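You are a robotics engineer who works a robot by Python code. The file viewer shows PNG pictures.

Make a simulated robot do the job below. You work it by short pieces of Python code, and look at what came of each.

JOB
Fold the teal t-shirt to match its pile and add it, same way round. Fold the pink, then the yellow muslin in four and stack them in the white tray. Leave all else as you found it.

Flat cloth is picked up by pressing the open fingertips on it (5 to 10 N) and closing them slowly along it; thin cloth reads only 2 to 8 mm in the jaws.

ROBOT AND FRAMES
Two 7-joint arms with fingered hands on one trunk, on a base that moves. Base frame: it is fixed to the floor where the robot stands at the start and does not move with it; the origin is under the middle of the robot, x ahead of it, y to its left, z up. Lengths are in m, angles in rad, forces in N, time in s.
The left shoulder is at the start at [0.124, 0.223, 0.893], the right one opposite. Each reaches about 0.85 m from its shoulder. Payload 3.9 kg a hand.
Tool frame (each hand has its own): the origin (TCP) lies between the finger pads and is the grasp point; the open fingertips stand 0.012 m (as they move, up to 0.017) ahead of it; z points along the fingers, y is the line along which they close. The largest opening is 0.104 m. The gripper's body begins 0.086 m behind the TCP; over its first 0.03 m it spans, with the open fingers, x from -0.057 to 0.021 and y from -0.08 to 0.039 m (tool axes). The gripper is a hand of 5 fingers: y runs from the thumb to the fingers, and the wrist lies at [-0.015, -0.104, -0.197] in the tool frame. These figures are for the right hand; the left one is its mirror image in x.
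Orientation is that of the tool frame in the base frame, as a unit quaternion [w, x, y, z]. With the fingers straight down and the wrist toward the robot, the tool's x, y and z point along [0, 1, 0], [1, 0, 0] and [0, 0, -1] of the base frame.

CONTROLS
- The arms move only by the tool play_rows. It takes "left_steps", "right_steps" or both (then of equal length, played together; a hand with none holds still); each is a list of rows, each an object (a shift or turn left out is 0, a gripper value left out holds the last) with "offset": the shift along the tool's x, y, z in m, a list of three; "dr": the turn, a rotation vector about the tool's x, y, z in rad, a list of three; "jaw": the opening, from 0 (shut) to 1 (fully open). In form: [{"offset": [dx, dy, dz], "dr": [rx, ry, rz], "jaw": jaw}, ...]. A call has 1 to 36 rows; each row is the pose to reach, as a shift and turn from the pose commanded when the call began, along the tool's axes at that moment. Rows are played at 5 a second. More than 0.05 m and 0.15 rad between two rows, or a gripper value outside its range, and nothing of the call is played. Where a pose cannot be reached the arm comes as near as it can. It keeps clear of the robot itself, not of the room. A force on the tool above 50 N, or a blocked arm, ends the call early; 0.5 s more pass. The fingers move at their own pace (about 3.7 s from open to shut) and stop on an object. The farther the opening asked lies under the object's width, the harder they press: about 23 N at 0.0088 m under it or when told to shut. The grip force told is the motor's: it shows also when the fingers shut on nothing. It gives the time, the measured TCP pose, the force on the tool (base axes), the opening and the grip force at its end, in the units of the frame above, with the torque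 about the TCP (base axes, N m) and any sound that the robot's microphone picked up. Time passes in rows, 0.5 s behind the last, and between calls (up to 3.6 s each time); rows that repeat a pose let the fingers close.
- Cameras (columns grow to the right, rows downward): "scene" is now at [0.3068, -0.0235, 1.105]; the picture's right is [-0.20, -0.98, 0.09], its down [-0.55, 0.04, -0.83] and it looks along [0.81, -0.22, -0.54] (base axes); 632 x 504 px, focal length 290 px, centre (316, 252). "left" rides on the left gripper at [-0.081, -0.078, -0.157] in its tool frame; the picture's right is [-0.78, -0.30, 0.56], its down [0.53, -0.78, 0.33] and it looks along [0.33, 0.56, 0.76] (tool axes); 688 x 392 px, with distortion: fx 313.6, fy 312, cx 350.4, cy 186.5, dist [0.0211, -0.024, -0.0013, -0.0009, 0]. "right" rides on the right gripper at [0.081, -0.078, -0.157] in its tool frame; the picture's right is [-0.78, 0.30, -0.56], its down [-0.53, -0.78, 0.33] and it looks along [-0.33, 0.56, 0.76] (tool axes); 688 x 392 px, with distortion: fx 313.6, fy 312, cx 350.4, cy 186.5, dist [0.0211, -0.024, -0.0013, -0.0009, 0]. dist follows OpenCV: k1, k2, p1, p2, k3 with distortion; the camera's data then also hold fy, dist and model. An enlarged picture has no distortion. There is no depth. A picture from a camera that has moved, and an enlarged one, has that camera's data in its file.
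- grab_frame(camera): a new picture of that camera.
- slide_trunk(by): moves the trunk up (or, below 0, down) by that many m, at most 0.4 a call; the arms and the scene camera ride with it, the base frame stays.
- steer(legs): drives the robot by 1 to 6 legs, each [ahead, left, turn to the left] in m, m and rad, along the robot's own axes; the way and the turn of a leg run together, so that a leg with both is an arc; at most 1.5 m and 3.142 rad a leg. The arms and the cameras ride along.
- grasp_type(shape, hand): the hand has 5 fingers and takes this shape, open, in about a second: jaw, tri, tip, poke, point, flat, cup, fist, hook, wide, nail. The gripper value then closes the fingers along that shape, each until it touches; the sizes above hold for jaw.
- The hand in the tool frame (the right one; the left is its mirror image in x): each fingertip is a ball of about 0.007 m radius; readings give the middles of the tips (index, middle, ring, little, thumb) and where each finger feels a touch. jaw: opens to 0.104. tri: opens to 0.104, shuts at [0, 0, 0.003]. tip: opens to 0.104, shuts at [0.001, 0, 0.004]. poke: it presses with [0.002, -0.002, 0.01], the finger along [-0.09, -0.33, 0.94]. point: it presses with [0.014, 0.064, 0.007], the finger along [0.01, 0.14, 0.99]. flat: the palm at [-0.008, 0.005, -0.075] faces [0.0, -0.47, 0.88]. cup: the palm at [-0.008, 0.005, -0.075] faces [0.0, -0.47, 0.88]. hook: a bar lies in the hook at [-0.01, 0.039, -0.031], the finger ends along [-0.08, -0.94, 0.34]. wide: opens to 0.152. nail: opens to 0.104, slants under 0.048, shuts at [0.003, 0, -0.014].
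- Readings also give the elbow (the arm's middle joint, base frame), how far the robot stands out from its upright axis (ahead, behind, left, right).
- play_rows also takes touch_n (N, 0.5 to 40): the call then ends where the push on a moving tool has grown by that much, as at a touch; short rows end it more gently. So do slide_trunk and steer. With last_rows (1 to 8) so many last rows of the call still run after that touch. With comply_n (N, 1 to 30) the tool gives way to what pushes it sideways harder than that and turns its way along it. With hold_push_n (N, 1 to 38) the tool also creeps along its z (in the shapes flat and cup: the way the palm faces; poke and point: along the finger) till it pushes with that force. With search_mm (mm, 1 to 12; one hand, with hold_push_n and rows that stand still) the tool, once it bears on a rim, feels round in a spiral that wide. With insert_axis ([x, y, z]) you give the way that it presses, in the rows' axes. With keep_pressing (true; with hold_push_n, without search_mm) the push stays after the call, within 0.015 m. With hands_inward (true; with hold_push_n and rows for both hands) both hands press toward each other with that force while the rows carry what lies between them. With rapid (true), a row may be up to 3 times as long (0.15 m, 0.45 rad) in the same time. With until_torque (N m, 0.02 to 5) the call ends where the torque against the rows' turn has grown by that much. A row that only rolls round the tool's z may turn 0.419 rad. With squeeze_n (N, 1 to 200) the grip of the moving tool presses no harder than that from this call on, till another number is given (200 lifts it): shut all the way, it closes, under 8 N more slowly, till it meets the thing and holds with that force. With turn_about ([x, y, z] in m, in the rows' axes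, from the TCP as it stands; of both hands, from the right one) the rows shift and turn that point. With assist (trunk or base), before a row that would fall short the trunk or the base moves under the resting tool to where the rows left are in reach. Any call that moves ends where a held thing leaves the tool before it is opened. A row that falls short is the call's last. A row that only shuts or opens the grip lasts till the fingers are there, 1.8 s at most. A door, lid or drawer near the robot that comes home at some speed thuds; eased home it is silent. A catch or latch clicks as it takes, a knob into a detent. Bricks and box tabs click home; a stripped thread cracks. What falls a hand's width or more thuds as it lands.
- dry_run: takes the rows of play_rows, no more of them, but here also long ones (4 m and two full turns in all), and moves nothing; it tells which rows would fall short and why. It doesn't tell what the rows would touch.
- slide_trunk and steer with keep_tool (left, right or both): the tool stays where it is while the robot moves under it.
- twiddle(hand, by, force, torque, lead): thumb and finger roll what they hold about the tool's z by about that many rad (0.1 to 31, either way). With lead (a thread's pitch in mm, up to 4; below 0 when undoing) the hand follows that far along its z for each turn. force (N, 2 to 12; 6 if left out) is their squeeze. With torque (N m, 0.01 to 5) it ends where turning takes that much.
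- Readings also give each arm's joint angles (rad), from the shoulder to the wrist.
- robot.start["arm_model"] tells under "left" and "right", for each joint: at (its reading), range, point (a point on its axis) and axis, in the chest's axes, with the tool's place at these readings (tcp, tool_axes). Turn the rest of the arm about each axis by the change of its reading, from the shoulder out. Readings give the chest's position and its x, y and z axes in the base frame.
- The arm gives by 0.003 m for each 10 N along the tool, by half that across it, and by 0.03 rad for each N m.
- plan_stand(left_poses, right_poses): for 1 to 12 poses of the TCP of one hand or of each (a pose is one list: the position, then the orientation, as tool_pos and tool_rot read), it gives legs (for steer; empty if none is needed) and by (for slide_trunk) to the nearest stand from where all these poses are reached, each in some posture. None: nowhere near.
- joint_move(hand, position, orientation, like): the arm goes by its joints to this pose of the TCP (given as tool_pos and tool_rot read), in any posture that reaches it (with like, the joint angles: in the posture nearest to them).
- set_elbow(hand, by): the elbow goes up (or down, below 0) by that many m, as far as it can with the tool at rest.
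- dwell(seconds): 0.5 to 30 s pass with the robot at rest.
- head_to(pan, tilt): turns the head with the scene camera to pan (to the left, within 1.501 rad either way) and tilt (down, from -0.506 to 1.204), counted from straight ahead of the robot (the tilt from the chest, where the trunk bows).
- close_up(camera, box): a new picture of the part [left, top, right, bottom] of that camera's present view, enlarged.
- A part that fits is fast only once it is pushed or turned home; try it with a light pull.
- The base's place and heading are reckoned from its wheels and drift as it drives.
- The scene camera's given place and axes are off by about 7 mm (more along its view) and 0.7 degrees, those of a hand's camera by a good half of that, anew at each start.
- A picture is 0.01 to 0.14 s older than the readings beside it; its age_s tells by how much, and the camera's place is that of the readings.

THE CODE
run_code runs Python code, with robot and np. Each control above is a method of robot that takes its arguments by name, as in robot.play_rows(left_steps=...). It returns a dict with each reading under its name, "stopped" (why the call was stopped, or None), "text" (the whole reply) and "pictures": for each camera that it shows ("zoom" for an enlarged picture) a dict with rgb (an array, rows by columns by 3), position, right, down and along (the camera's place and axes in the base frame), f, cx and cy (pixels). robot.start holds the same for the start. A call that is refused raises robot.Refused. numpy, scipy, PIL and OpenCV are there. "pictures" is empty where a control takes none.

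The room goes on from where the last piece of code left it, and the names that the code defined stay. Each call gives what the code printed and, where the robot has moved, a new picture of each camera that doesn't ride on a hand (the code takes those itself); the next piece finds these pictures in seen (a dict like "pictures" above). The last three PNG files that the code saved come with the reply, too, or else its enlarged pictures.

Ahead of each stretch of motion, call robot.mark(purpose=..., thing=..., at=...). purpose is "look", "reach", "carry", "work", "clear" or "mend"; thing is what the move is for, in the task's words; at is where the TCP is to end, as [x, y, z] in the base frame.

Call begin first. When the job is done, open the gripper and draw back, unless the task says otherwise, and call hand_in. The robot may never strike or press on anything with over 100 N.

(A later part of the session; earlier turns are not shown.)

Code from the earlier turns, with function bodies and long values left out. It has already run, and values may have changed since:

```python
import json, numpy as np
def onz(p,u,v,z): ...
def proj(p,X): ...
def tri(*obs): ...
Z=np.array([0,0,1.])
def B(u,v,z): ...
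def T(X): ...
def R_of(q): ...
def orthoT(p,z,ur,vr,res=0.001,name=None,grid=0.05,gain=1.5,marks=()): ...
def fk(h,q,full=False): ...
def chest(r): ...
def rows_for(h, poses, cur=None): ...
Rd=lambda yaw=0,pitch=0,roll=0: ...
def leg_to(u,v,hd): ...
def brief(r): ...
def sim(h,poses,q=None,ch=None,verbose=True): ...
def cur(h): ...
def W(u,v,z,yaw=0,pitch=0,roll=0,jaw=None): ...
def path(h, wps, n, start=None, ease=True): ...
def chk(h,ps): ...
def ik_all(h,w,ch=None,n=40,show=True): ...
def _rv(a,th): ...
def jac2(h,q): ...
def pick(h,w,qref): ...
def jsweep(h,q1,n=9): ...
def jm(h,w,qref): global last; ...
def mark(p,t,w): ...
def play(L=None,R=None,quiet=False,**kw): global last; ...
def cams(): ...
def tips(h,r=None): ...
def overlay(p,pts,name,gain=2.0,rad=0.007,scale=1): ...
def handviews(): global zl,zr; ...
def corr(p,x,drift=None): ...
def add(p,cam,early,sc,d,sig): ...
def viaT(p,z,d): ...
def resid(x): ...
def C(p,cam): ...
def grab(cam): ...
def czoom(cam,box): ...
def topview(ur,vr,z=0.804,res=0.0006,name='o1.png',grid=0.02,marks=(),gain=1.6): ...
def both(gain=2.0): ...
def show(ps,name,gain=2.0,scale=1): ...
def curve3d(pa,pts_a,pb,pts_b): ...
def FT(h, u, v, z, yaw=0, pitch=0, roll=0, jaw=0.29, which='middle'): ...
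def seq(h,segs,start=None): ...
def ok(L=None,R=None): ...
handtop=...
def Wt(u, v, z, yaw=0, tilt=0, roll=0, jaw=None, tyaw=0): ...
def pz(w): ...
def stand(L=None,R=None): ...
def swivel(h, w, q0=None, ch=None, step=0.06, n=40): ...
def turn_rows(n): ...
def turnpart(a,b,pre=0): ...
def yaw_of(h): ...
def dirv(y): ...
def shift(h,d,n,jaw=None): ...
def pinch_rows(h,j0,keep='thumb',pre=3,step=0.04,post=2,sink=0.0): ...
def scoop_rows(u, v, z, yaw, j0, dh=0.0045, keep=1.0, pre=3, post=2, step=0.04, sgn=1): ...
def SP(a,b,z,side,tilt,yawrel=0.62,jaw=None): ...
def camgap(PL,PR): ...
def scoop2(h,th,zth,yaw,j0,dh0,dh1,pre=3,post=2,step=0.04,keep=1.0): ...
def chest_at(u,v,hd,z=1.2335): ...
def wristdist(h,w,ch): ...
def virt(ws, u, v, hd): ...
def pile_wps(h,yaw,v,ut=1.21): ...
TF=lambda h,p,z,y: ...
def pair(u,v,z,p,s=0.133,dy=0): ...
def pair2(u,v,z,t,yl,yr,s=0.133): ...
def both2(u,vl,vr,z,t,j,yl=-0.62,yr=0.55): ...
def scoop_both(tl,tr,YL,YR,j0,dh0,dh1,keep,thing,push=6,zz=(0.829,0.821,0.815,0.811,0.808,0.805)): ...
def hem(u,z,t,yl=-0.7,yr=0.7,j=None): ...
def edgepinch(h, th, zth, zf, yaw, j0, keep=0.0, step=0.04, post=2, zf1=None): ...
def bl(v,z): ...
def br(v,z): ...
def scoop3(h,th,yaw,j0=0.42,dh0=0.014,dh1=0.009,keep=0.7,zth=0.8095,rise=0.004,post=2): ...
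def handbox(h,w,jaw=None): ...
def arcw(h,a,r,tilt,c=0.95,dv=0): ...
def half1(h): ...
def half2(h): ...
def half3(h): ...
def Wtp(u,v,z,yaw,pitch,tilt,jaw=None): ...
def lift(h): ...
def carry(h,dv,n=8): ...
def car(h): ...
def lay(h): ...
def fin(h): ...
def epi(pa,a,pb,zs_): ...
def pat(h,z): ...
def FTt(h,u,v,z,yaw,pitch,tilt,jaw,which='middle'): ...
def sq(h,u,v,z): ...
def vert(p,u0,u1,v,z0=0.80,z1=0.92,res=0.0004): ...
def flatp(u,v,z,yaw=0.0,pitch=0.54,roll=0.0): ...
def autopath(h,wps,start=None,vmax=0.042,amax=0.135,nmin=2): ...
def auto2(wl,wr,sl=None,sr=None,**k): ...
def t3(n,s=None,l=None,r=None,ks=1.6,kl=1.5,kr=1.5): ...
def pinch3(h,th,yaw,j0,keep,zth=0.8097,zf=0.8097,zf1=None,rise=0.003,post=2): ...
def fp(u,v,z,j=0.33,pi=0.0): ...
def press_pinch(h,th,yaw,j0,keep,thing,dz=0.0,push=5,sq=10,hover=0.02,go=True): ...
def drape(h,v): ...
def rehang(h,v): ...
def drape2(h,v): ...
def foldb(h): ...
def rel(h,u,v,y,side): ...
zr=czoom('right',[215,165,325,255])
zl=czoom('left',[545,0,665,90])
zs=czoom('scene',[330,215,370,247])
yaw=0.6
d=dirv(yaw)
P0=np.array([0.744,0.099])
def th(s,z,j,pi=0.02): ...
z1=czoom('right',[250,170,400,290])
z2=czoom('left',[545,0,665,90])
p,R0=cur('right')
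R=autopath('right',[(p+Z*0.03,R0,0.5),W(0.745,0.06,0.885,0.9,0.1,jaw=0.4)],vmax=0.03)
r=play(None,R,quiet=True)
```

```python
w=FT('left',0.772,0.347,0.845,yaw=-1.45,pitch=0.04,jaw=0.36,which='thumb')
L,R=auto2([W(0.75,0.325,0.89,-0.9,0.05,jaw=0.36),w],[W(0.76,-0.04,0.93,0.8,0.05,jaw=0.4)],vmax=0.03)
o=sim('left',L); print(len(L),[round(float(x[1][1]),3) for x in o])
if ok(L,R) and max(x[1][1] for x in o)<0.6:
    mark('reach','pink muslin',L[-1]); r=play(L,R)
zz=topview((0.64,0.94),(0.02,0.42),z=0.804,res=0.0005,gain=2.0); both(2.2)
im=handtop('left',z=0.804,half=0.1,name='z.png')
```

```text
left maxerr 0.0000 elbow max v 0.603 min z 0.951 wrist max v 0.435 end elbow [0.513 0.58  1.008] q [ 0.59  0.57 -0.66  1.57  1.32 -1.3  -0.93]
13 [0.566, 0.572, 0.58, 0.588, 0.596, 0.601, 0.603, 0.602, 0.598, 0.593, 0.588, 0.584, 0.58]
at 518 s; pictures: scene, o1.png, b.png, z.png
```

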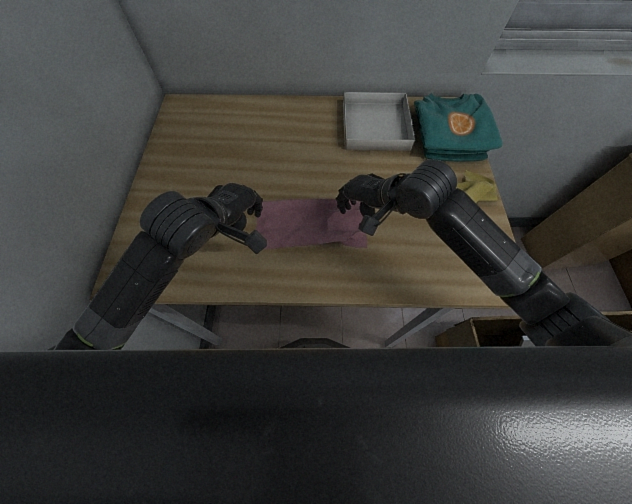

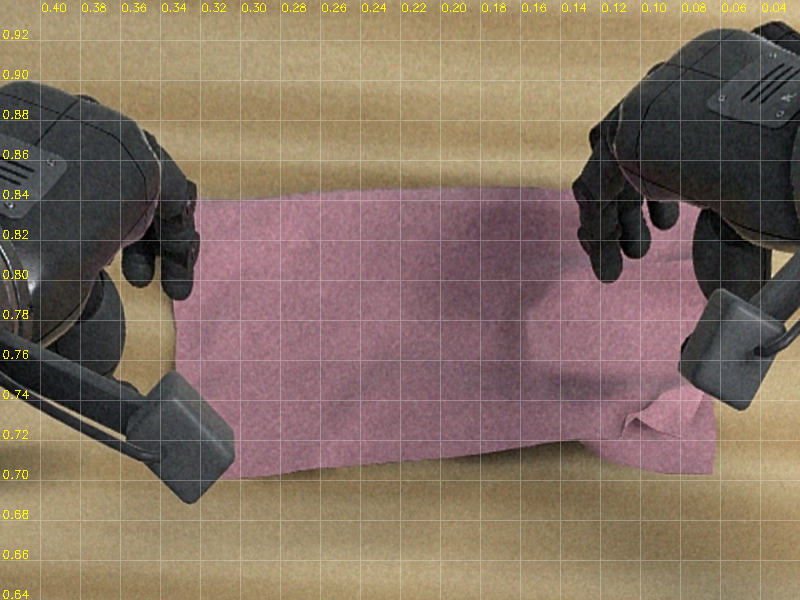

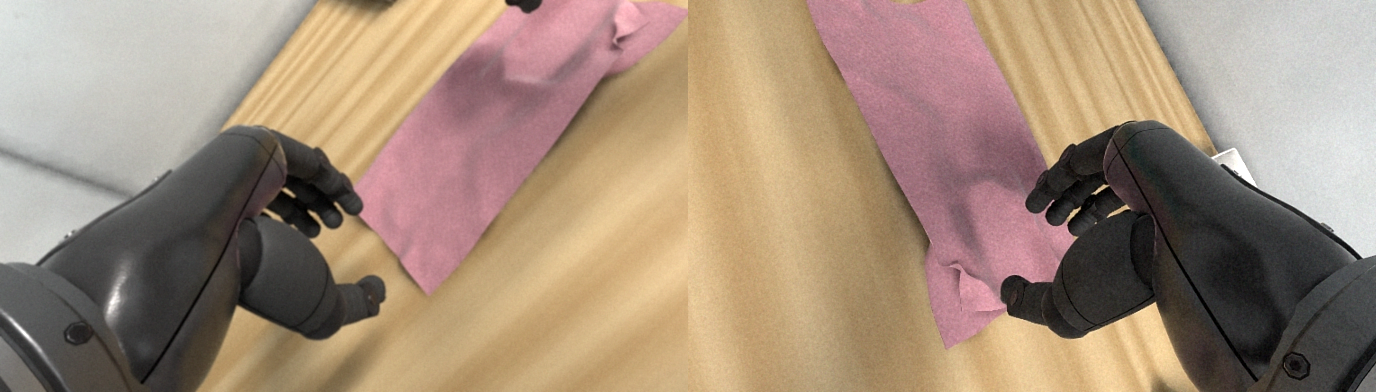

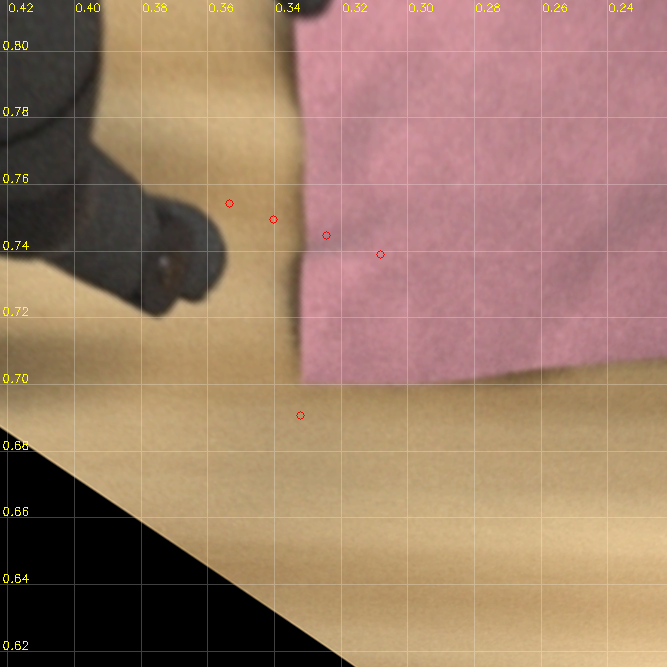

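```python
w=FT('left',0.772,0.344,0.832,yaw=-1.45,pitch=0.04,jaw=0.36,which='thumb')
L,R=auto2([W(0.755,0.315,0.862,-0.7,0.05,jaw=0.36),w],[W(0.76,-0.04,0.93,0.8,0.05,jaw=0.4)],vmax=0.03)
o=sim('left',L); print(len(L),[round(float(x[1][1]),3) for x in o])
if ok(L,R) and max(x[1][1] for x in o)<0.6:
    mark('reach','pink muslin',L[-1]); r=play(L,R)
    zz=topview((0.64,0.94),(0.02,0.42),z=0.804,res=0.0005,gain=2.0); im=handtop('left',z=0.804,half=0.1,name='z.png'); both(2.2)
```

```text
left maxerr 0.0000 elbow max v 0.591 min z 0.950 wrist max v 0.431 end elbow [0.513 0.58  1.007] q [ 0.59  0.57 -0.7   1.55  1.32 -1.26 -0.94]
13 [0.564, 0.567, 0.572, 0.576, 0.582, 0.588, 0.591, 0.591, 0.589, 0.586, 0.584, 0.581, 0.58]
t=522.2 stopped=None
 left uvz=[0.7747 0.3176 0.8365] gap=0.0382 grip=0.1 F=[-0.1  0.2  0.4] elbow=[0.512 0.581 1.007]
 right uvz=[ 0.7603 -0.0399  0.9303] gap=0.0404 grip=0.0 F=[ 0.   0.  -0.3] elbow=[ 0.441 -0.289  1.053]
 base uv=[0.3331 0.1911] hd=-0.003 out=[0.5, 0.34, 0.47, 0.56] chest=[0.3073 0.1896 1.2354]
  left joints allow a turn about the tool's z of: [2.443, -2.618]
  right joints allow a turn about the tool's z of: [1.571, -3.142]
  stops so far: 1
at 522 s; pictures: scene, o1.png, z.png, b.png
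```

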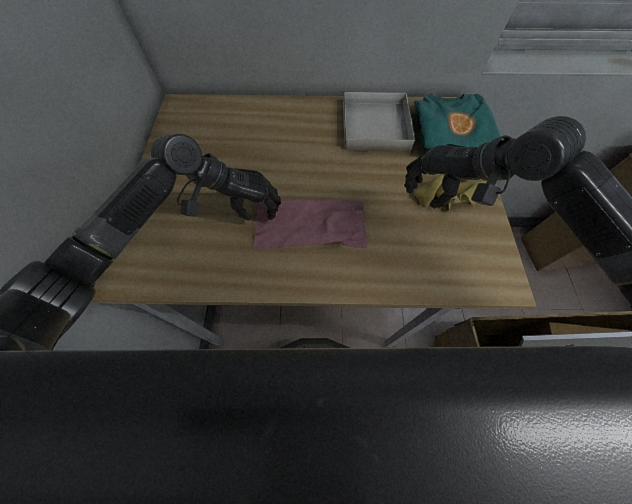

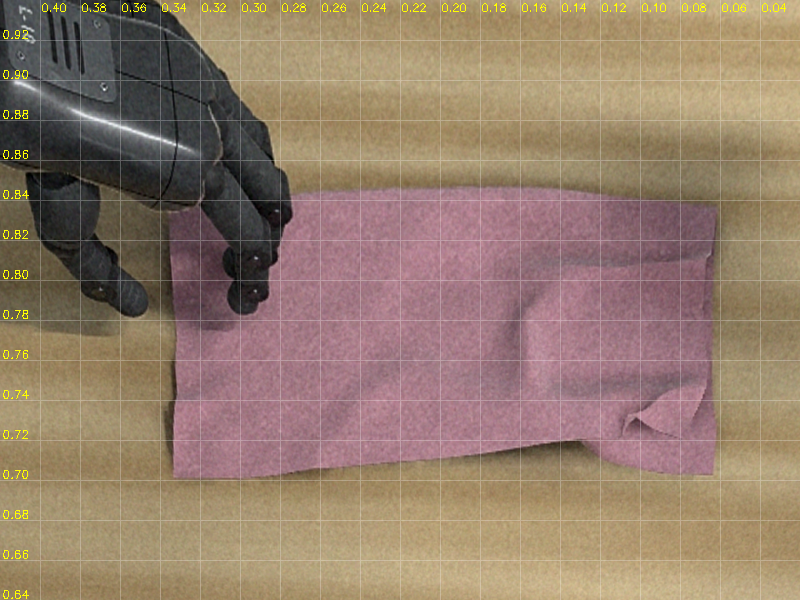

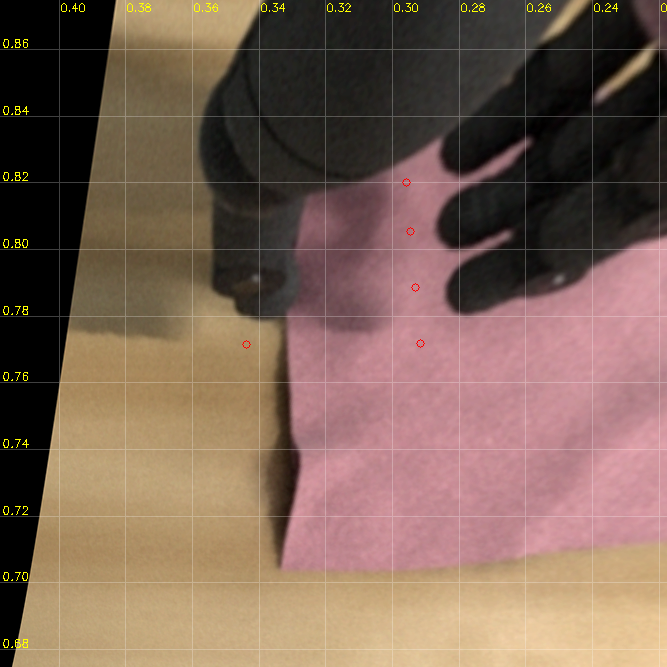

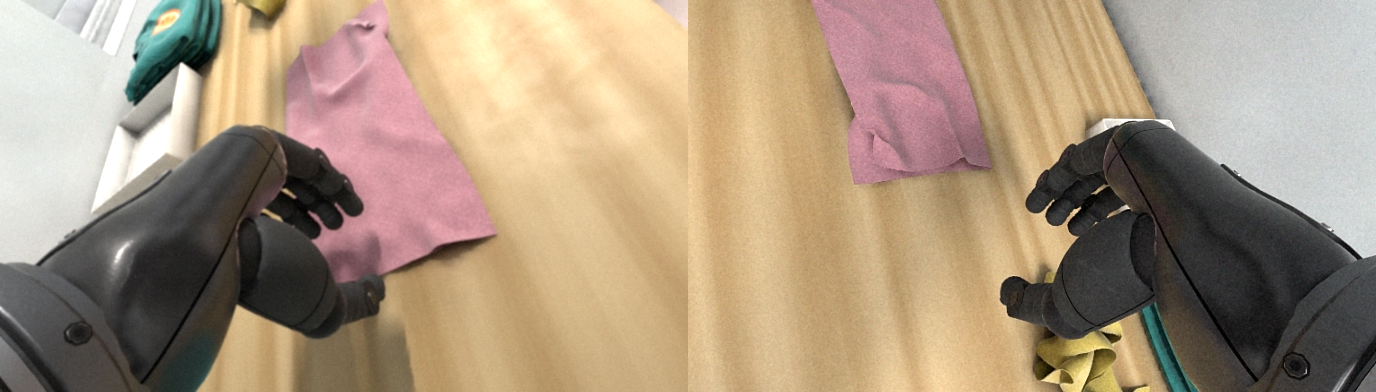

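```python
r=press_pinch('left',(0.769,0.343),-1.5,0.38,0.9,'pink muslin',dz=0.0015,hover=0.012)
p,R0=cur('left'); L=[(p+Z*dz,R0,0) for dz in(0.005,0.015,0.03,0.045)]
r=play(L,None); both(2.2)
zs=czoom('scene',[215,165,375,265]); show([zs],'s.png',gain=2.2,scale=1.4)
```

```text
thumb [0.7686 0.3427 0.8103] True
t=527.4 stopped=None
 left uvz=[0.7721 0.301  0.8112] gap=0.0114 grip=10.0 F=[-0.4  0.8  5. ] elbow=[0.506 0.568 0.994]
 right uvz=[ 0.76   -0.0399  0.9306] gap=0.0404 grip=0.1 F=[ 0.1  0.  -0.5] elbow=[ 0.441 -0.289  1.053]
 base uv=[0.3331 0.1911] hd=-0.003 out=[0.5, 0.34, 0.46, 0.56] chest=[0.3068 0.1897 1.2354]
  left_mean force: [0.24, 1.4, 4.59]
  left_touch: [None, None, None, None, [-0.0049, -0.0083, 0.0098]]
  right_mean force: [0.02, -0.04, -0.34]
  left joints allow a turn about the tool's z of: [2.269, -2.443]
  stops so far: 1
[[0.7669 0.2903 0.8091]
 [0.7841 0.2904 0.811 ]
 [0.771  0.3062 0.8111]]
t=528.8 stopped=None
 left uvz=[0.7722 0.3009 0.8539] gap=0.0090 grip=10.4 F=[-0.2  0.3  0.4] elbow=[0.513 0.577 1.005]
 right uvz=[ 0.7603 -0.04    0.9305] gap=0.0404 grip=0.0 F=[-0.2  0.  -0.5] elbow=[ 0.441 -0.289  1.053]
 base uv=[0.3331 0.1911] hd=-0.003 out=[0.5, 0.34, 0.47, 0.56] chest=[0.3073 0.1896 1.2354]
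  left joints allow a turn about the tool's z of: [2.443, -2.618]
  stops so far: 1
at 529 s; pictures: scene, b.png, s.png
```

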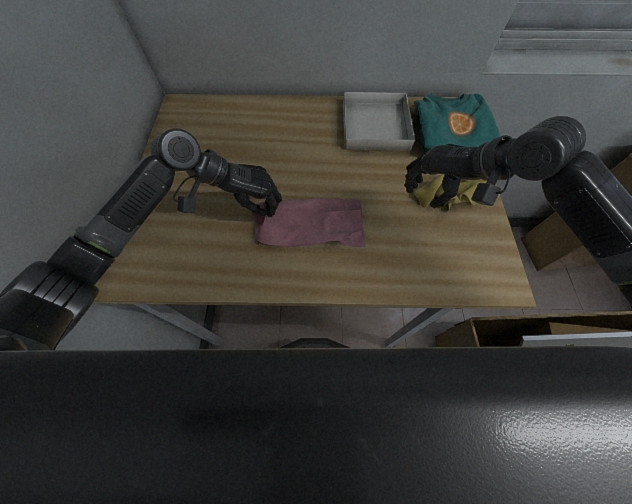

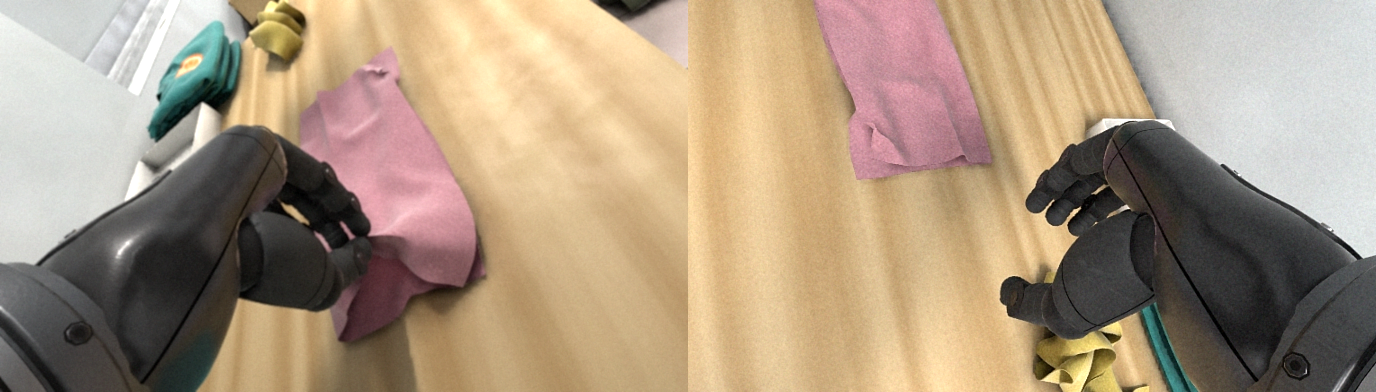

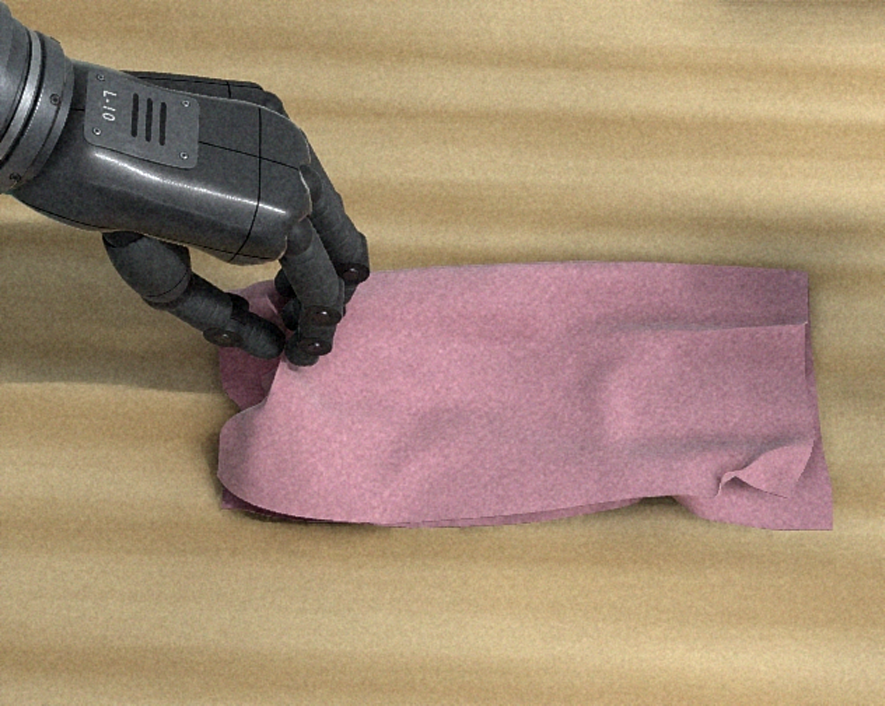

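```python
zl=czoom('left',[300,200,520,360]); show([zl],'z.png',gain=3.0,scale=1.5)
a=orthoT(grab('left'),0.803,(0.68,0.87),(0.25,0.38),res=0.0003,grid=0.02,gain=3.0,name='o1.png')
```

```text
at 529 s; pictures: z.png, o1.png
```

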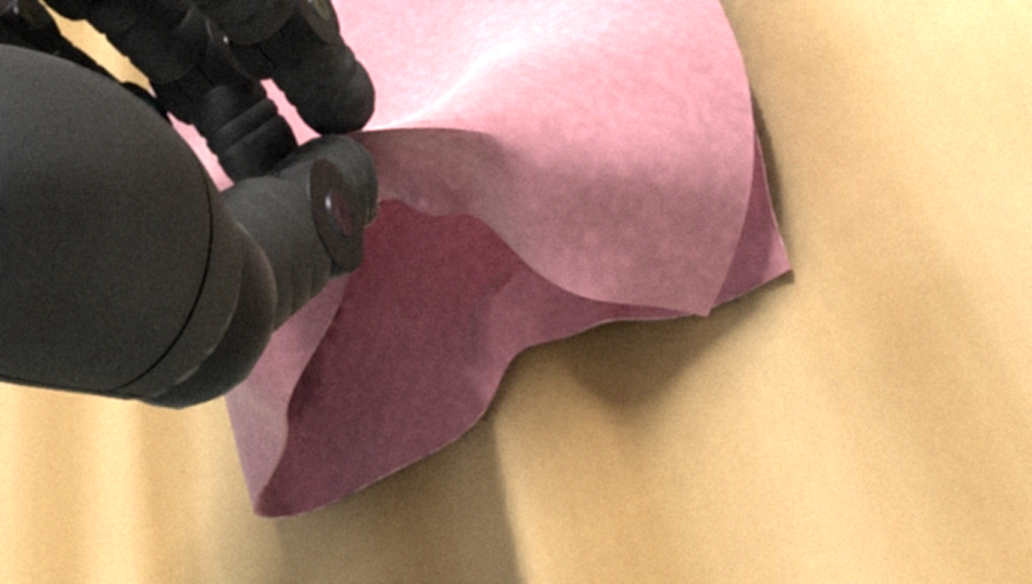

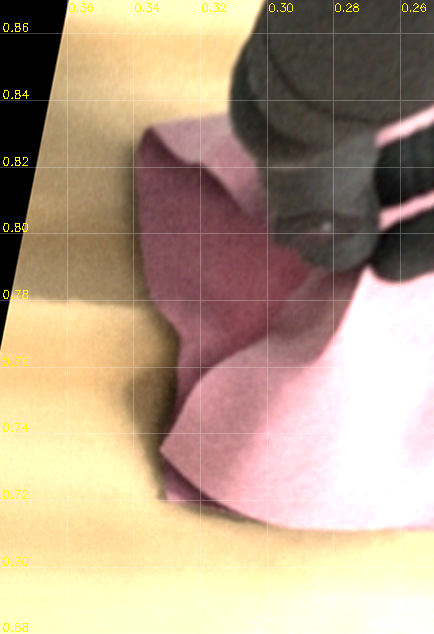

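```python
p,R0=cur('left')
L=path('left',[(p+B(-0.002,0.002,-0.036),R0,None)],3)
th0=(0.762,0.344)
for j in(0.1,0.2,0.3,0.4,0.48):
    f=j/0.48; w=FT('left',0.769*(1-f)+th0[0]*f,0.308*(1-f)+th0[1]*f,0.816+0.014*f,yaw=-1.5,pitch=0.03,jaw=j,which='thumb'); L.append(w)
L.append(L[-1])
mark('mend','pink muslin',L[-1]); r=play(L,None)
zl=czoom('left',[300,170,540,340]); show([zl],'z.png',gain=2.6,scale=1.5)
im=handtop('left',z=0.804,half=0.08,name='o1.png')
```

```text
t=531.2 stopped=None
 left uvz=[0.7637 0.3111 0.8335] gap=0.0478 grip=0.1 F=[-0.2  0.3  0.4] elbow=[0.511 0.579 1.005]
 right uvz=[ 0.7603 -0.0399  0.9305] gap=0.0404 grip=0.1 F=[ 0.1  0.  -0.4] elbow=[ 0.441 -0.289  1.053]
 base uv=[0.3331 0.1911] hd=-0.003 out=[0.49, 0.34, 0.47, 0.56] chest=[0.3072 0.1896 1.2354]
  left joints allow a turn about the tool's z of: [2.443, -2.618]
  stops so far: 1
at 531 s; pictures: scene, z.png, o1.png
```

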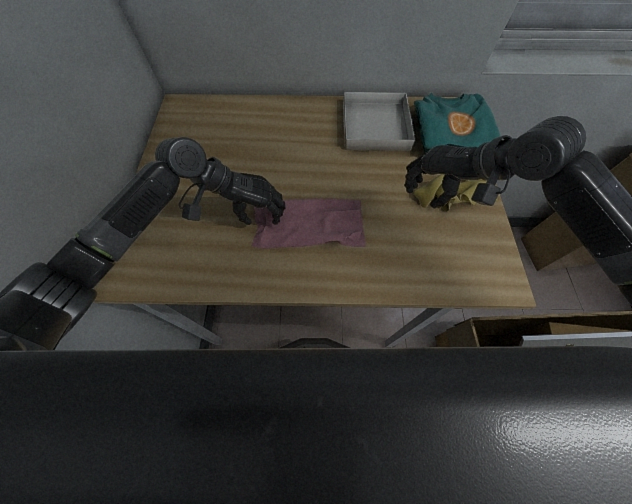

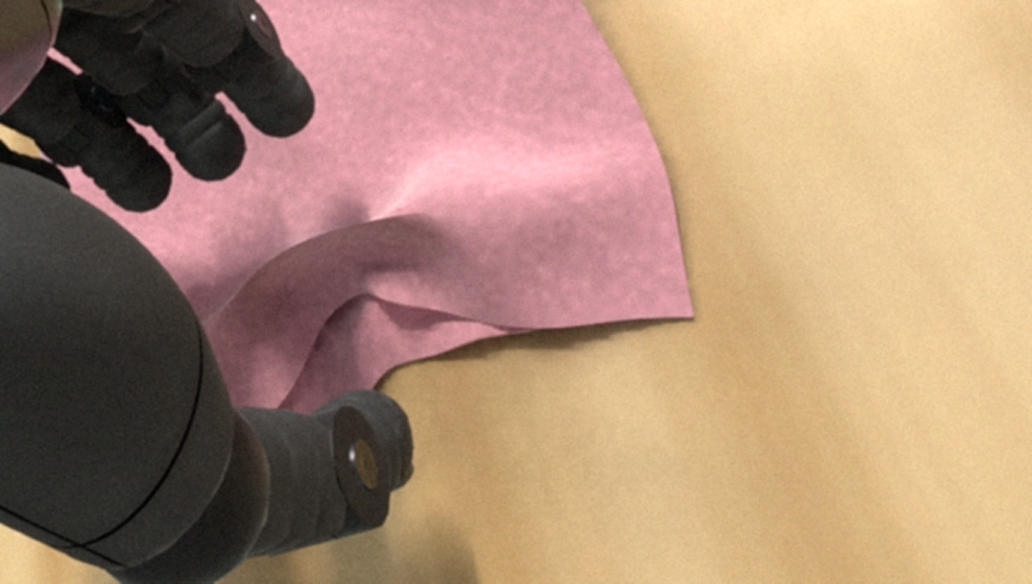

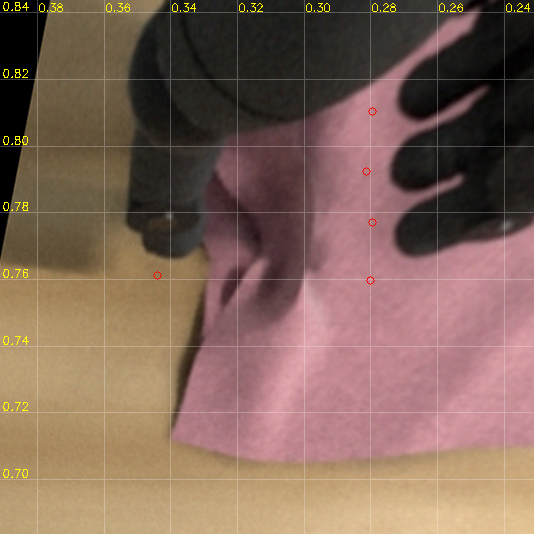

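```python
def press_scoop(h,th,yaw,j0,keep,thing,dh0=0.002,dh1=0.006,push=5,sq=18,hover=0.012):
    w=lambda z: FT(h,th[0],th[1],z,yaw=yaw,pitch=np.arcsin(dh0/(0.015+0.104*j0)),jaw=j0,which='thumb')
    P=autopath(h,[w(0.810+hover),w(0.816)],vmax=0.025); kw=lambda X: (X,None) if h=='left' else (None,X)
    if not ok(*kw(P+[w(0.809)])): return
    mark('reach',thing,w(0.81)); play(*kw(P),quiet=True)
    r=play(*kw([w(z) for z in(0.812,0.809,0.806,0.803)]),touch_n=3.5,quiet=True); a=T(tips(h))[4]; print('thumb',a,r['stopped'] is not None)
    E=scoop2(h,a[:2],a[2],yaw,j0,dh0,dh1,pre=2,post=2,keep=keep)
    mark('work',thing,E[-1]); r=play(*kw(E),hold_push_n=push,squeeze_n=sq); print(T(tips(h))[[0,1,4]]); return r
r=press_scoop('left',(0.764,0.342),-1.5,0.46,0.9,'pink muslin')
p,R0=cur('left'); L=[(p+Z*dz,R0,0) for dz in(0.005,0.015,0.03,0.045)]
r=play(L,None)
zl=czoom('left',[280,170,560,370]); show([zl],'z.png',gain=2.8,scale=1.5)
zs=czoom('scene',[215,165,375,265]); show([zs],'s.png',gain=2.2,scale=1.4)
```

```text
thumb [0.7645 0.3432 0.8098] True
t=536.4 stopped=None
 left uvz=[0.7682 0.2917 0.8109] gap=0.0076 grip=17.5 F=[-0.2  1.5  4.3] elbow=[0.488 0.564 0.981]
 right uvz=[ 0.7599 -0.0398  0.9307] gap=0.0404 grip=0.0 F=[-0.1  0.1 -0.4] elbow=[ 0.441 -0.289  1.053]
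 base uv=[0.3331 0.1911] hd=-0.003 out=[0.5, 0.34, 0.45, 0.56] chest=[0.3068 0.1897 1.2354]
  left_mean force: [0.46, 1.61, 4.3]
  left_touch: [None, None, None, None, [-0.0047, -0.004, 0.0096]]
  right_mean force: [-0.05, 0.0, -0.33]
  left joints allow a turn about the tool's z of: [2.269, -2.443]
  stops so far: 1
[[0.7631 0.2795 0.8104]
 [0.7794 0.2837 0.8102]
 [0.7666 0.2936 0.81  ]]
t=537.7 stopped=None
 left uvz=[0.7678 0.2907 0.8541] gap=0.0050 grip=18.1 F=[-0.1  0.1  0.5] elbow=[0.493 0.576 0.991]
 right uvz=[ 0.7602 -0.0399  0.9306] gap=0.0404 grip=0.1 F=[ 0.  -0.1 -0.4] elbow=[ 0.441 -0.289  1.053]
 base uv=[0.3331 0.1911] hd=-0.003 out=[0.5, 0.34, 0.46, 0.56] chest=[0.3071 0.1895 1.2354]
  left joints allow a turn about the tool's z of: [2.269, -2.618]
  stops so far: 1
at 538 s; pictures: scene, z.png, s.png
```

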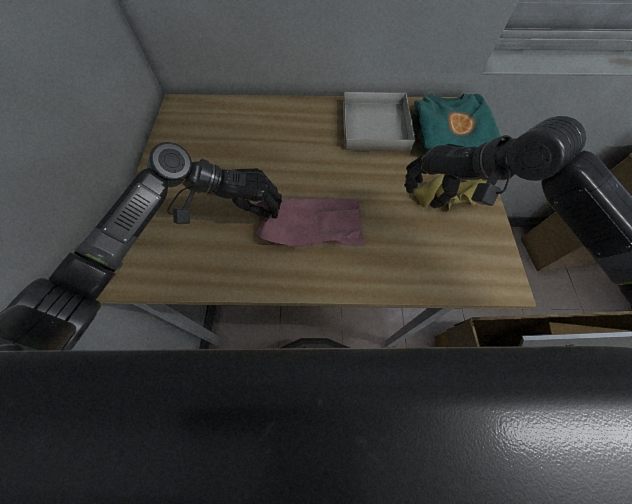

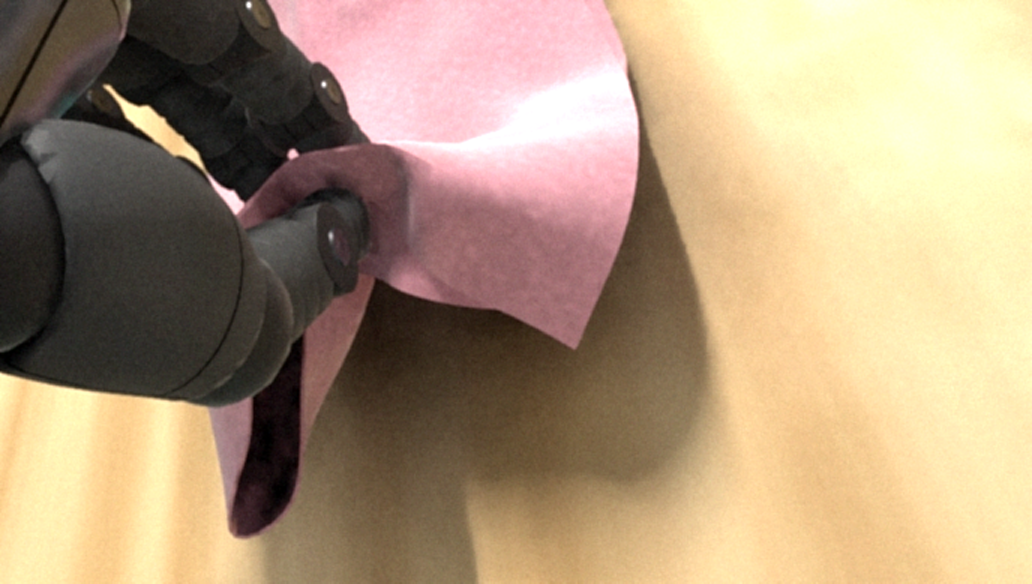

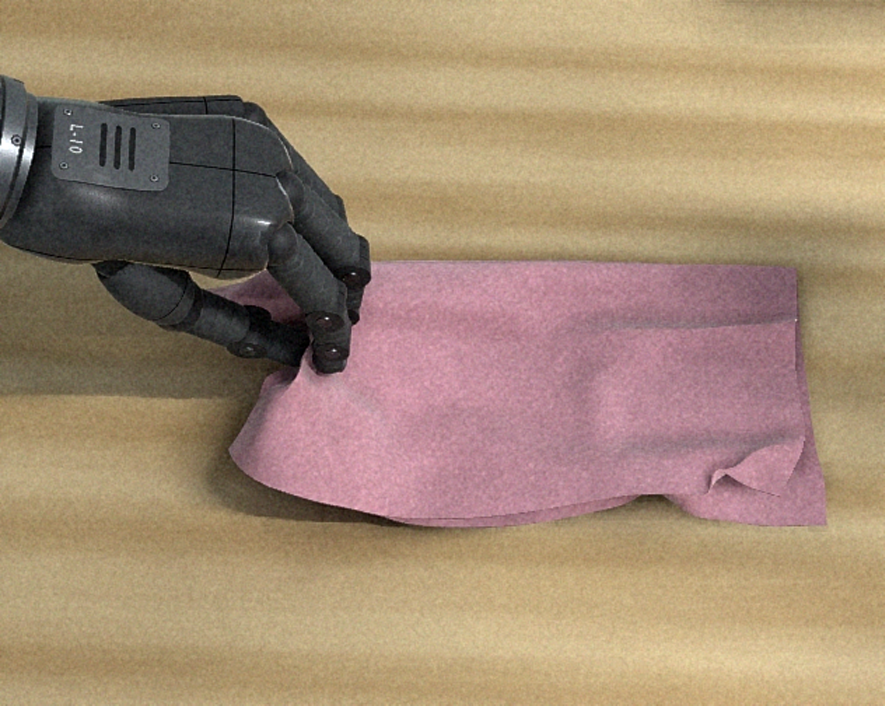

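```python
L=autopath('left',[W(0.768,0.255,0.886,-1.5,0.15),W(0.768,0.205,0.895,-1.52,-0.05),W(0.769,0.160,0.878,-1.54,-0.3),W(0.77,0.135,0.85,-1.55,-0.5)],vmax=0.026)
o=sim('left',L); print(len(L)); pr=cur('right'); print(camgap(L,[(pr[0],pr[1],0)]*len(L)).min(1)); print(handbox('left',L[-1]).min(0),handbox('right',(pr[0],pr[1],0.4)).max(0))
if ok(L):
    mark('work','pink muslin',L[-1]); r=play(L,None)
zs=czoom('scene',[265,165,405,265]); show([zs],'s.png',gain=2.2,scale=1.4); both(2.2)
```

```text
left maxerr 0.0000 elbow max v 0.573 min z 0.994 wrist max v 0.440 end elbow [0.618 0.385 1.055] q [ 0.97 -0.03 -1.15  1.17  0.92 -1.55 -0.51]
12
[0.191 0.193]
[0.6892 0.0463 0.8548] [0.8401 0.0162 1.1221]
t=540.5 stopped=None
 left uvz=[0.7705 0.1353 0.8496] gap=0.0044 grip=17.7 F=[-0.5  0.3  0.5] elbow=[0.618 0.388 1.053]
 right uvz=[ 0.7606 -0.0406  0.9302] gap=0.0404 grip=0.0 F=[-0.2 -0.  -0.4] elbow=[ 0.441 -0.289  1.053]
 base uv=[0.3331 0.1911] hd=-0.003 out=[0.5, 0.33, 0.28, 0.56] chest=[0.3078 0.1876 1.2354]
  left joints allow a turn about the tool's z of: [0.698, -1.92]
  stops so far: 1
at 541 s; pictures: scene, s.png, b.png
```

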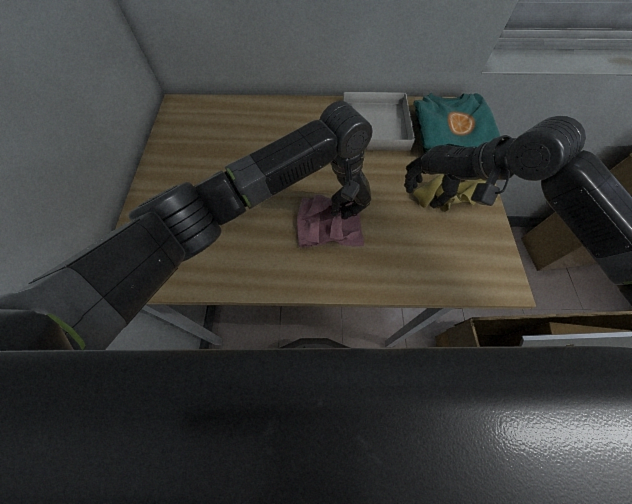

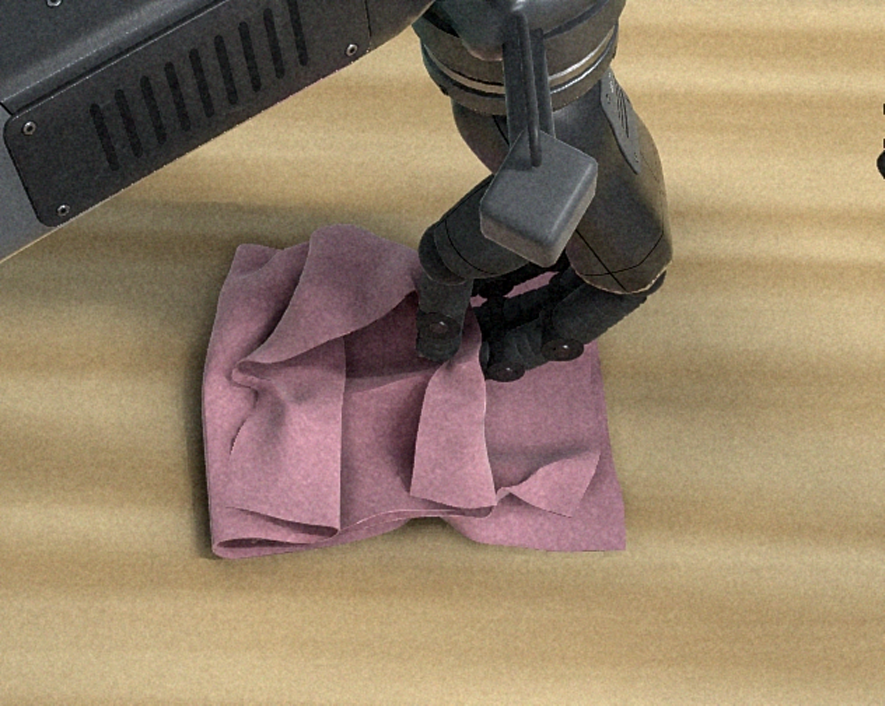

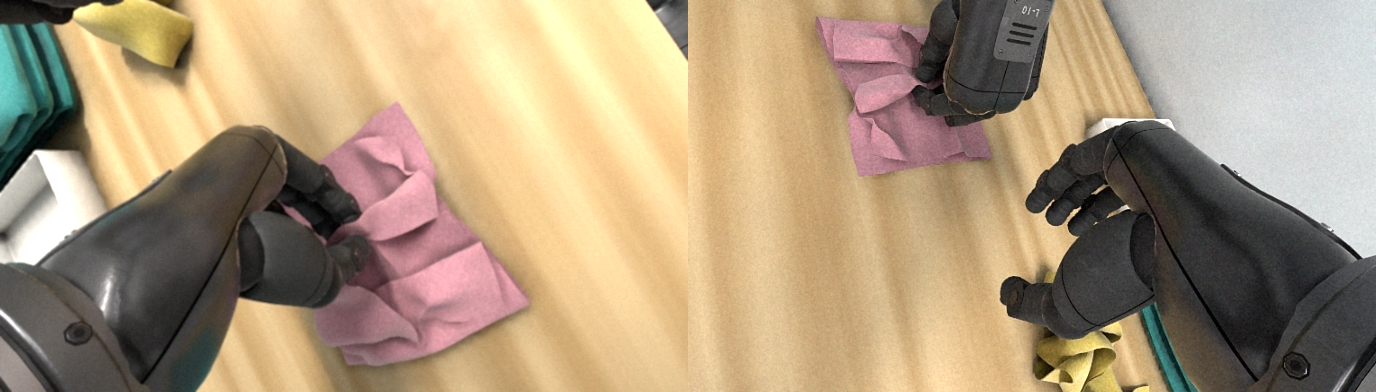

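```python
y=-1.55
L=path('left',[W(0.771,0.116,0.830,y,-0.55)],3)
for j in(0.1,0.2,0.2): L.append(W(0.771,0.116-0.052*j,0.830+0.03*j,y,-0.55,jaw=j))
L+=path('left',[W(0.771,0.085,0.838,y,-0.45,jaw=0.2),W(0.771,0.08,0.87,y,-0.25,jaw=0.25),W(0.77,0.17,0.91,y+0.1,0.0,jaw=0.3),W(0.77,0.28,0.90,y+0.2,0.05,jaw=0.3)],13,start=L[-1])
R=path('right',[W(0.74,-0.10,0.94,0.8,0.05,jaw=0.4)],4); R+=[R[-1]]*(len(L)-4)
o=sim('left',L); print(chk('left',L),camgap(L,R).min(1),min(handbox('left',w,0.2).min(0)[1] for w in L),handbox('right',R[-1]).max(0))
if ok(L,R) and max(x[1][1] for x in o)<0.6:
    mark('mend','pink muslin',L[2]); r=play(L,R)
zs=czoom('scene',[275,175,385,262]); show([zs],'s.png',gain=2.2,scale=1.5); both(2.2)
zz=topview((0.66,0.90),(0.02,0.30),z=0.806,res=0.0004,gain=2.0)
```

```text
left maxerr 0.0003 elbow max v 0.573 min z 1.014 wrist max v 0.395 end elbow [0.527 0.573 1.015] q [ 0.64  0.55 -0.69  1.73  1.24 -1.31 -0.64]
(np.float64(0.043), 0.094) [0.197 0.195] 0.0010999973961991047 [ 0.8199 -0.0438  1.1316]
t=544.9 stopped=None
 left uvz=[0.7699 0.2805 0.8999] gap=0.0296 grip=0.1 F=[-0.1  0.2  0.5] elbow=[0.552 0.618 1.084]
 right uvz=[ 0.7396 -0.0991  0.9404] gap=0.0404 grip=0.1 F=[-0.2  0.3  0. ] elbow=[ 0.4   -0.324  1.093]
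 base uv=[0.3331 0.1911] hd=-0.003 out=[0.5, 0.34, 0.5, 0.59] chest=[0.3069 0.1897 1.2355]
  left joints allow a turn about the tool's z of: [2.618, -2.967]
  right joints allow a turn about the tool's z of: [1.571, -2.967]
  stops so far: 1
at 545 s; pictures: scene, s.png, b.png, o1.png
```

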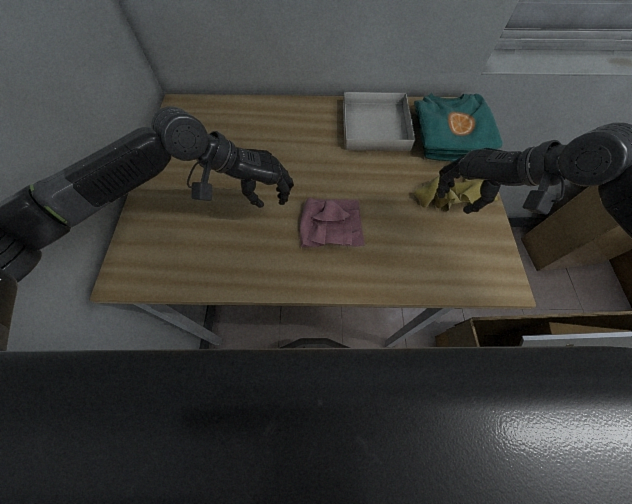

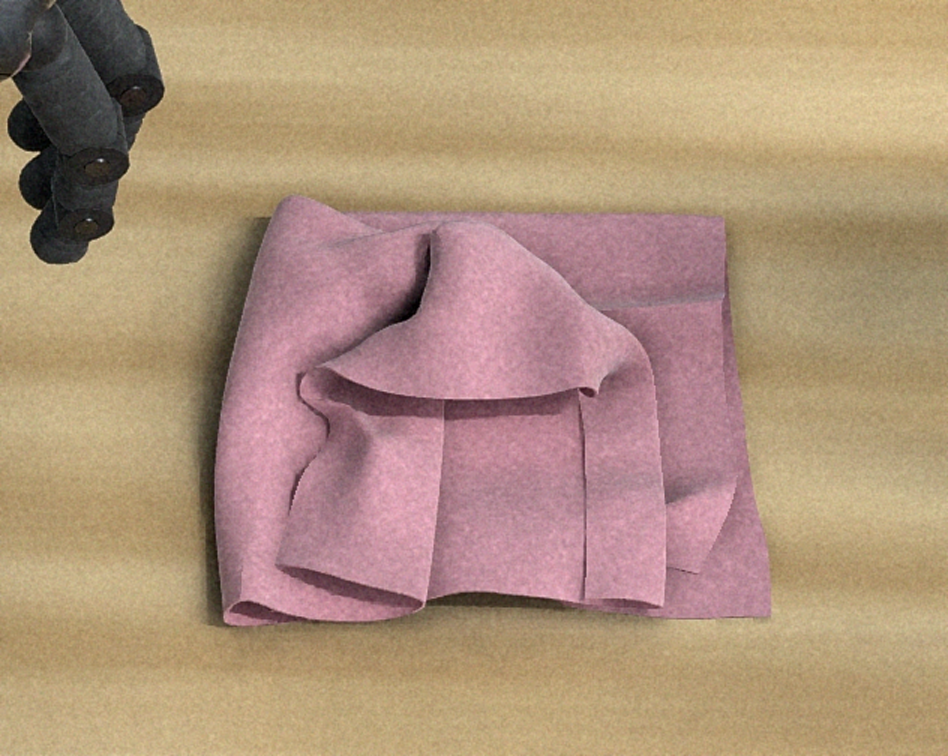

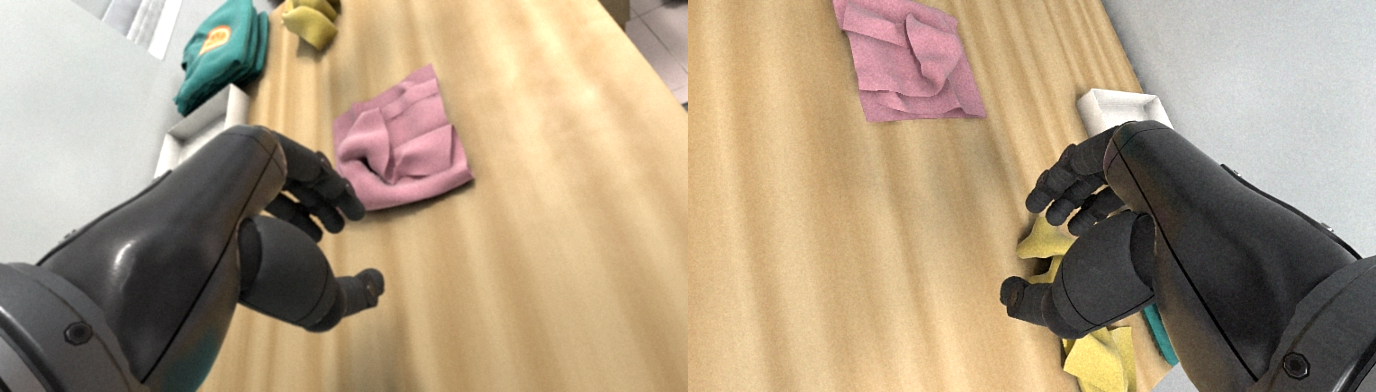

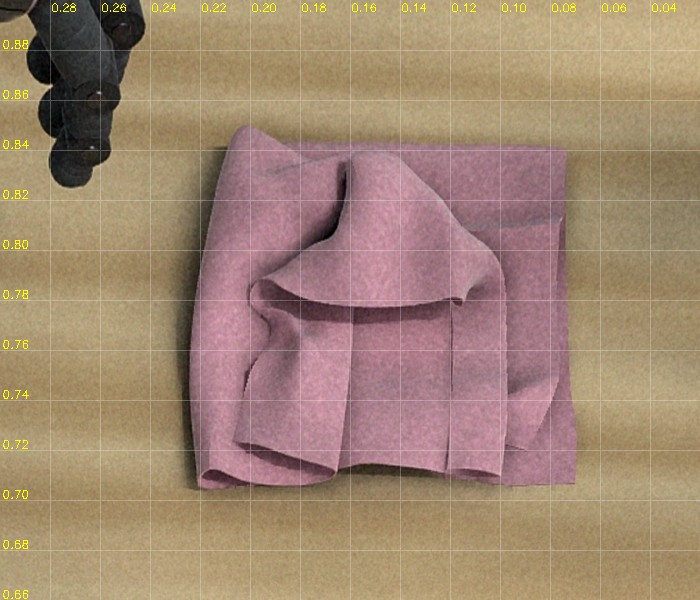

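```python
r=robot.set_elbow(hand='left',by=-0.09); last=r; print(T(r['left_elbow']))
zs=czoom('scene',[290,190,370,255]); zl=czoom('left',[330,80,490,215]); zr=czoom('right',[140,0,310,130])
show([zl,zr],'z.png',gain=2.4); show([zs],'s.png',gain=2.4,scale=1.5)
```

```text
[0.5217 0.5603 1.    ]
at 546 s; pictures: scene, z.png, s.png
```

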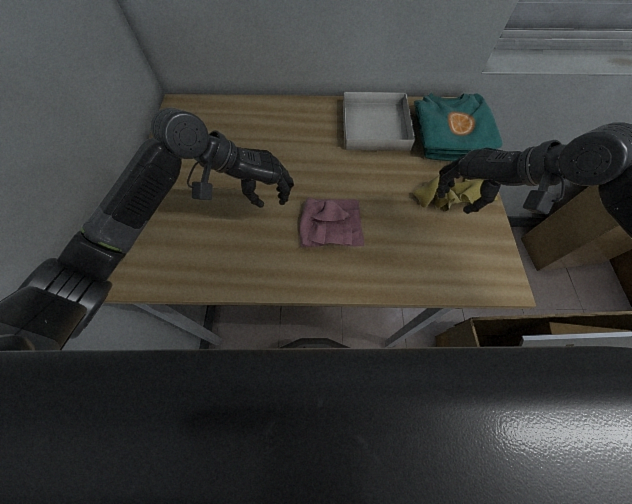

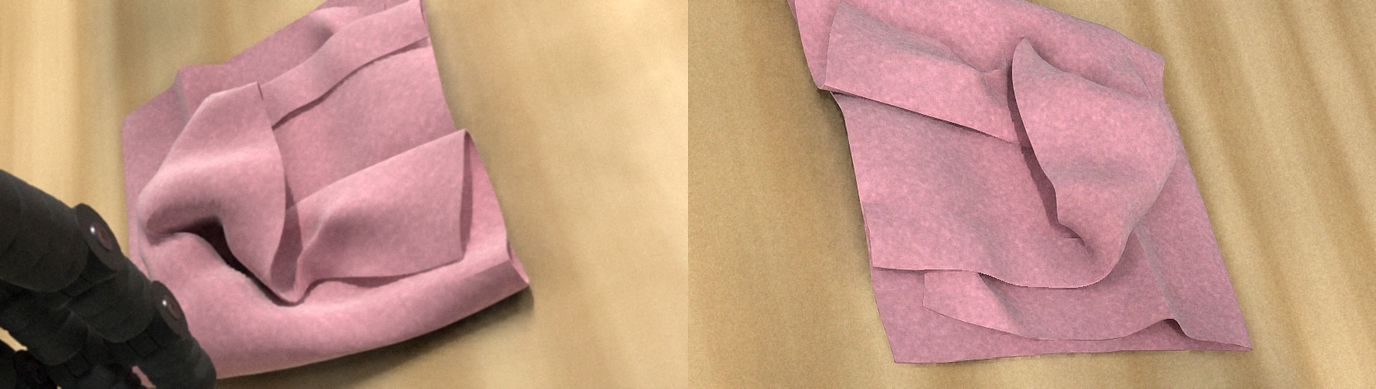

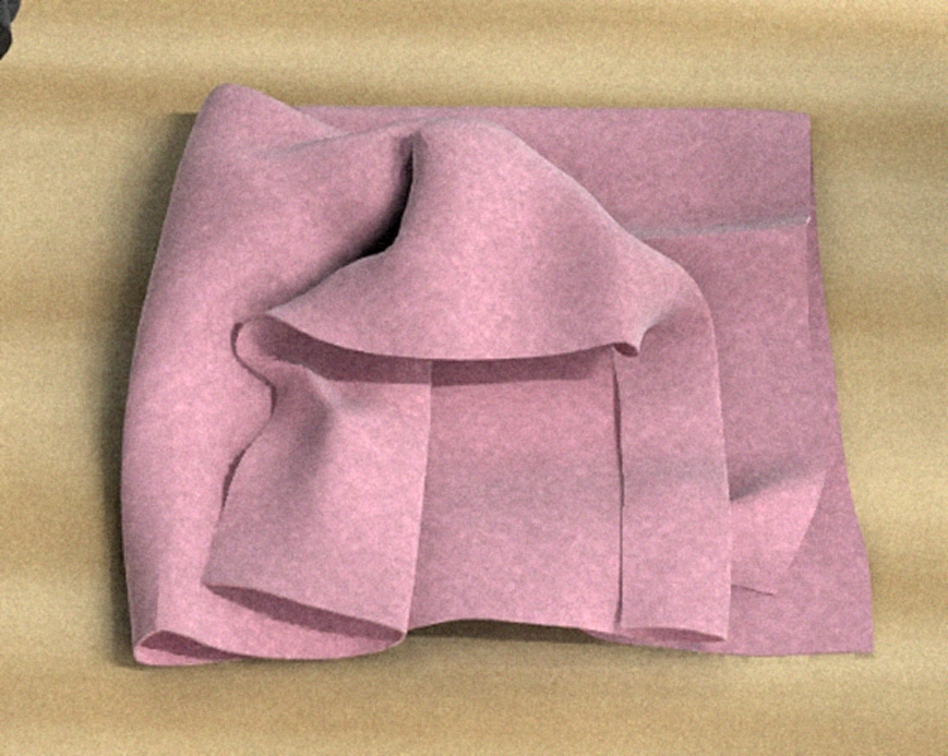

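```python
t3('lip left',(268,316),(272,280),(1020-688,42),kl=1,kr=1,ks=1.5); t3('lip right',(640,352),(256,83),(1060-688,222),kl=1,kr=1,ks=1.5)
t3('C',(203,580),(462,260),(838-688,3),kl=1,kr=1,ks=1.5); t3('C bend',(405,635),(467,131),(825-688,88),kl=1,kr=1,ks=1.5); t3('far right',(810,113),None,(1252-688,350),kr=1,ks=1.5); t3('near right',(873,653),None,(895-688,362),kr=1,ks=1.5)
for z in(0.815,0.82,0.825,0.83,0.835):
    X=onz(zs,450/1.5,359/1.5,z); print(z,T(X),proj(zl,X).round(0),proj(zr,X).round(0)+[688,0])
```

```text
lip left [0.7783 0.1936 0.8198] [0.0011, 0.0018, 0.0027]
lip right [0.7703 0.1136 0.8196] [0.0018, 0.0029, 0.0026]
C [0.7214 0.2066 0.8086] [0.0011, 0.0018, 0.0029]
C bend [0.7082 0.1654 0.8106] [0.0004, 0.0018, 0.0021]
far right [0.8453 0.0717 0.7985] [0.0006, 0.0006]
near right [0.7083 0.0683 0.7989] [0.0013, 0.0013]
0.815 [0.7715 0.1549 0.815 ] [[284. 182.]] [[1034.  132.]]
0.82 [0.7684 0.1552 0.82  ] [[285. 172.]] [[1029.  121.]]
0.825 [0.7653 0.1554 0.825 ] [[286. 161.]] [[1024.  109.]]
0.83 [0.7621 0.1557 0.83  ] [[287. 150.]] [[1019.   97.]]
0.835 [0.759 0.156 0.835] [[288. 139.]] [[1013.   84.]]
at 546 s; pictures: none, as the robot has not moved
```

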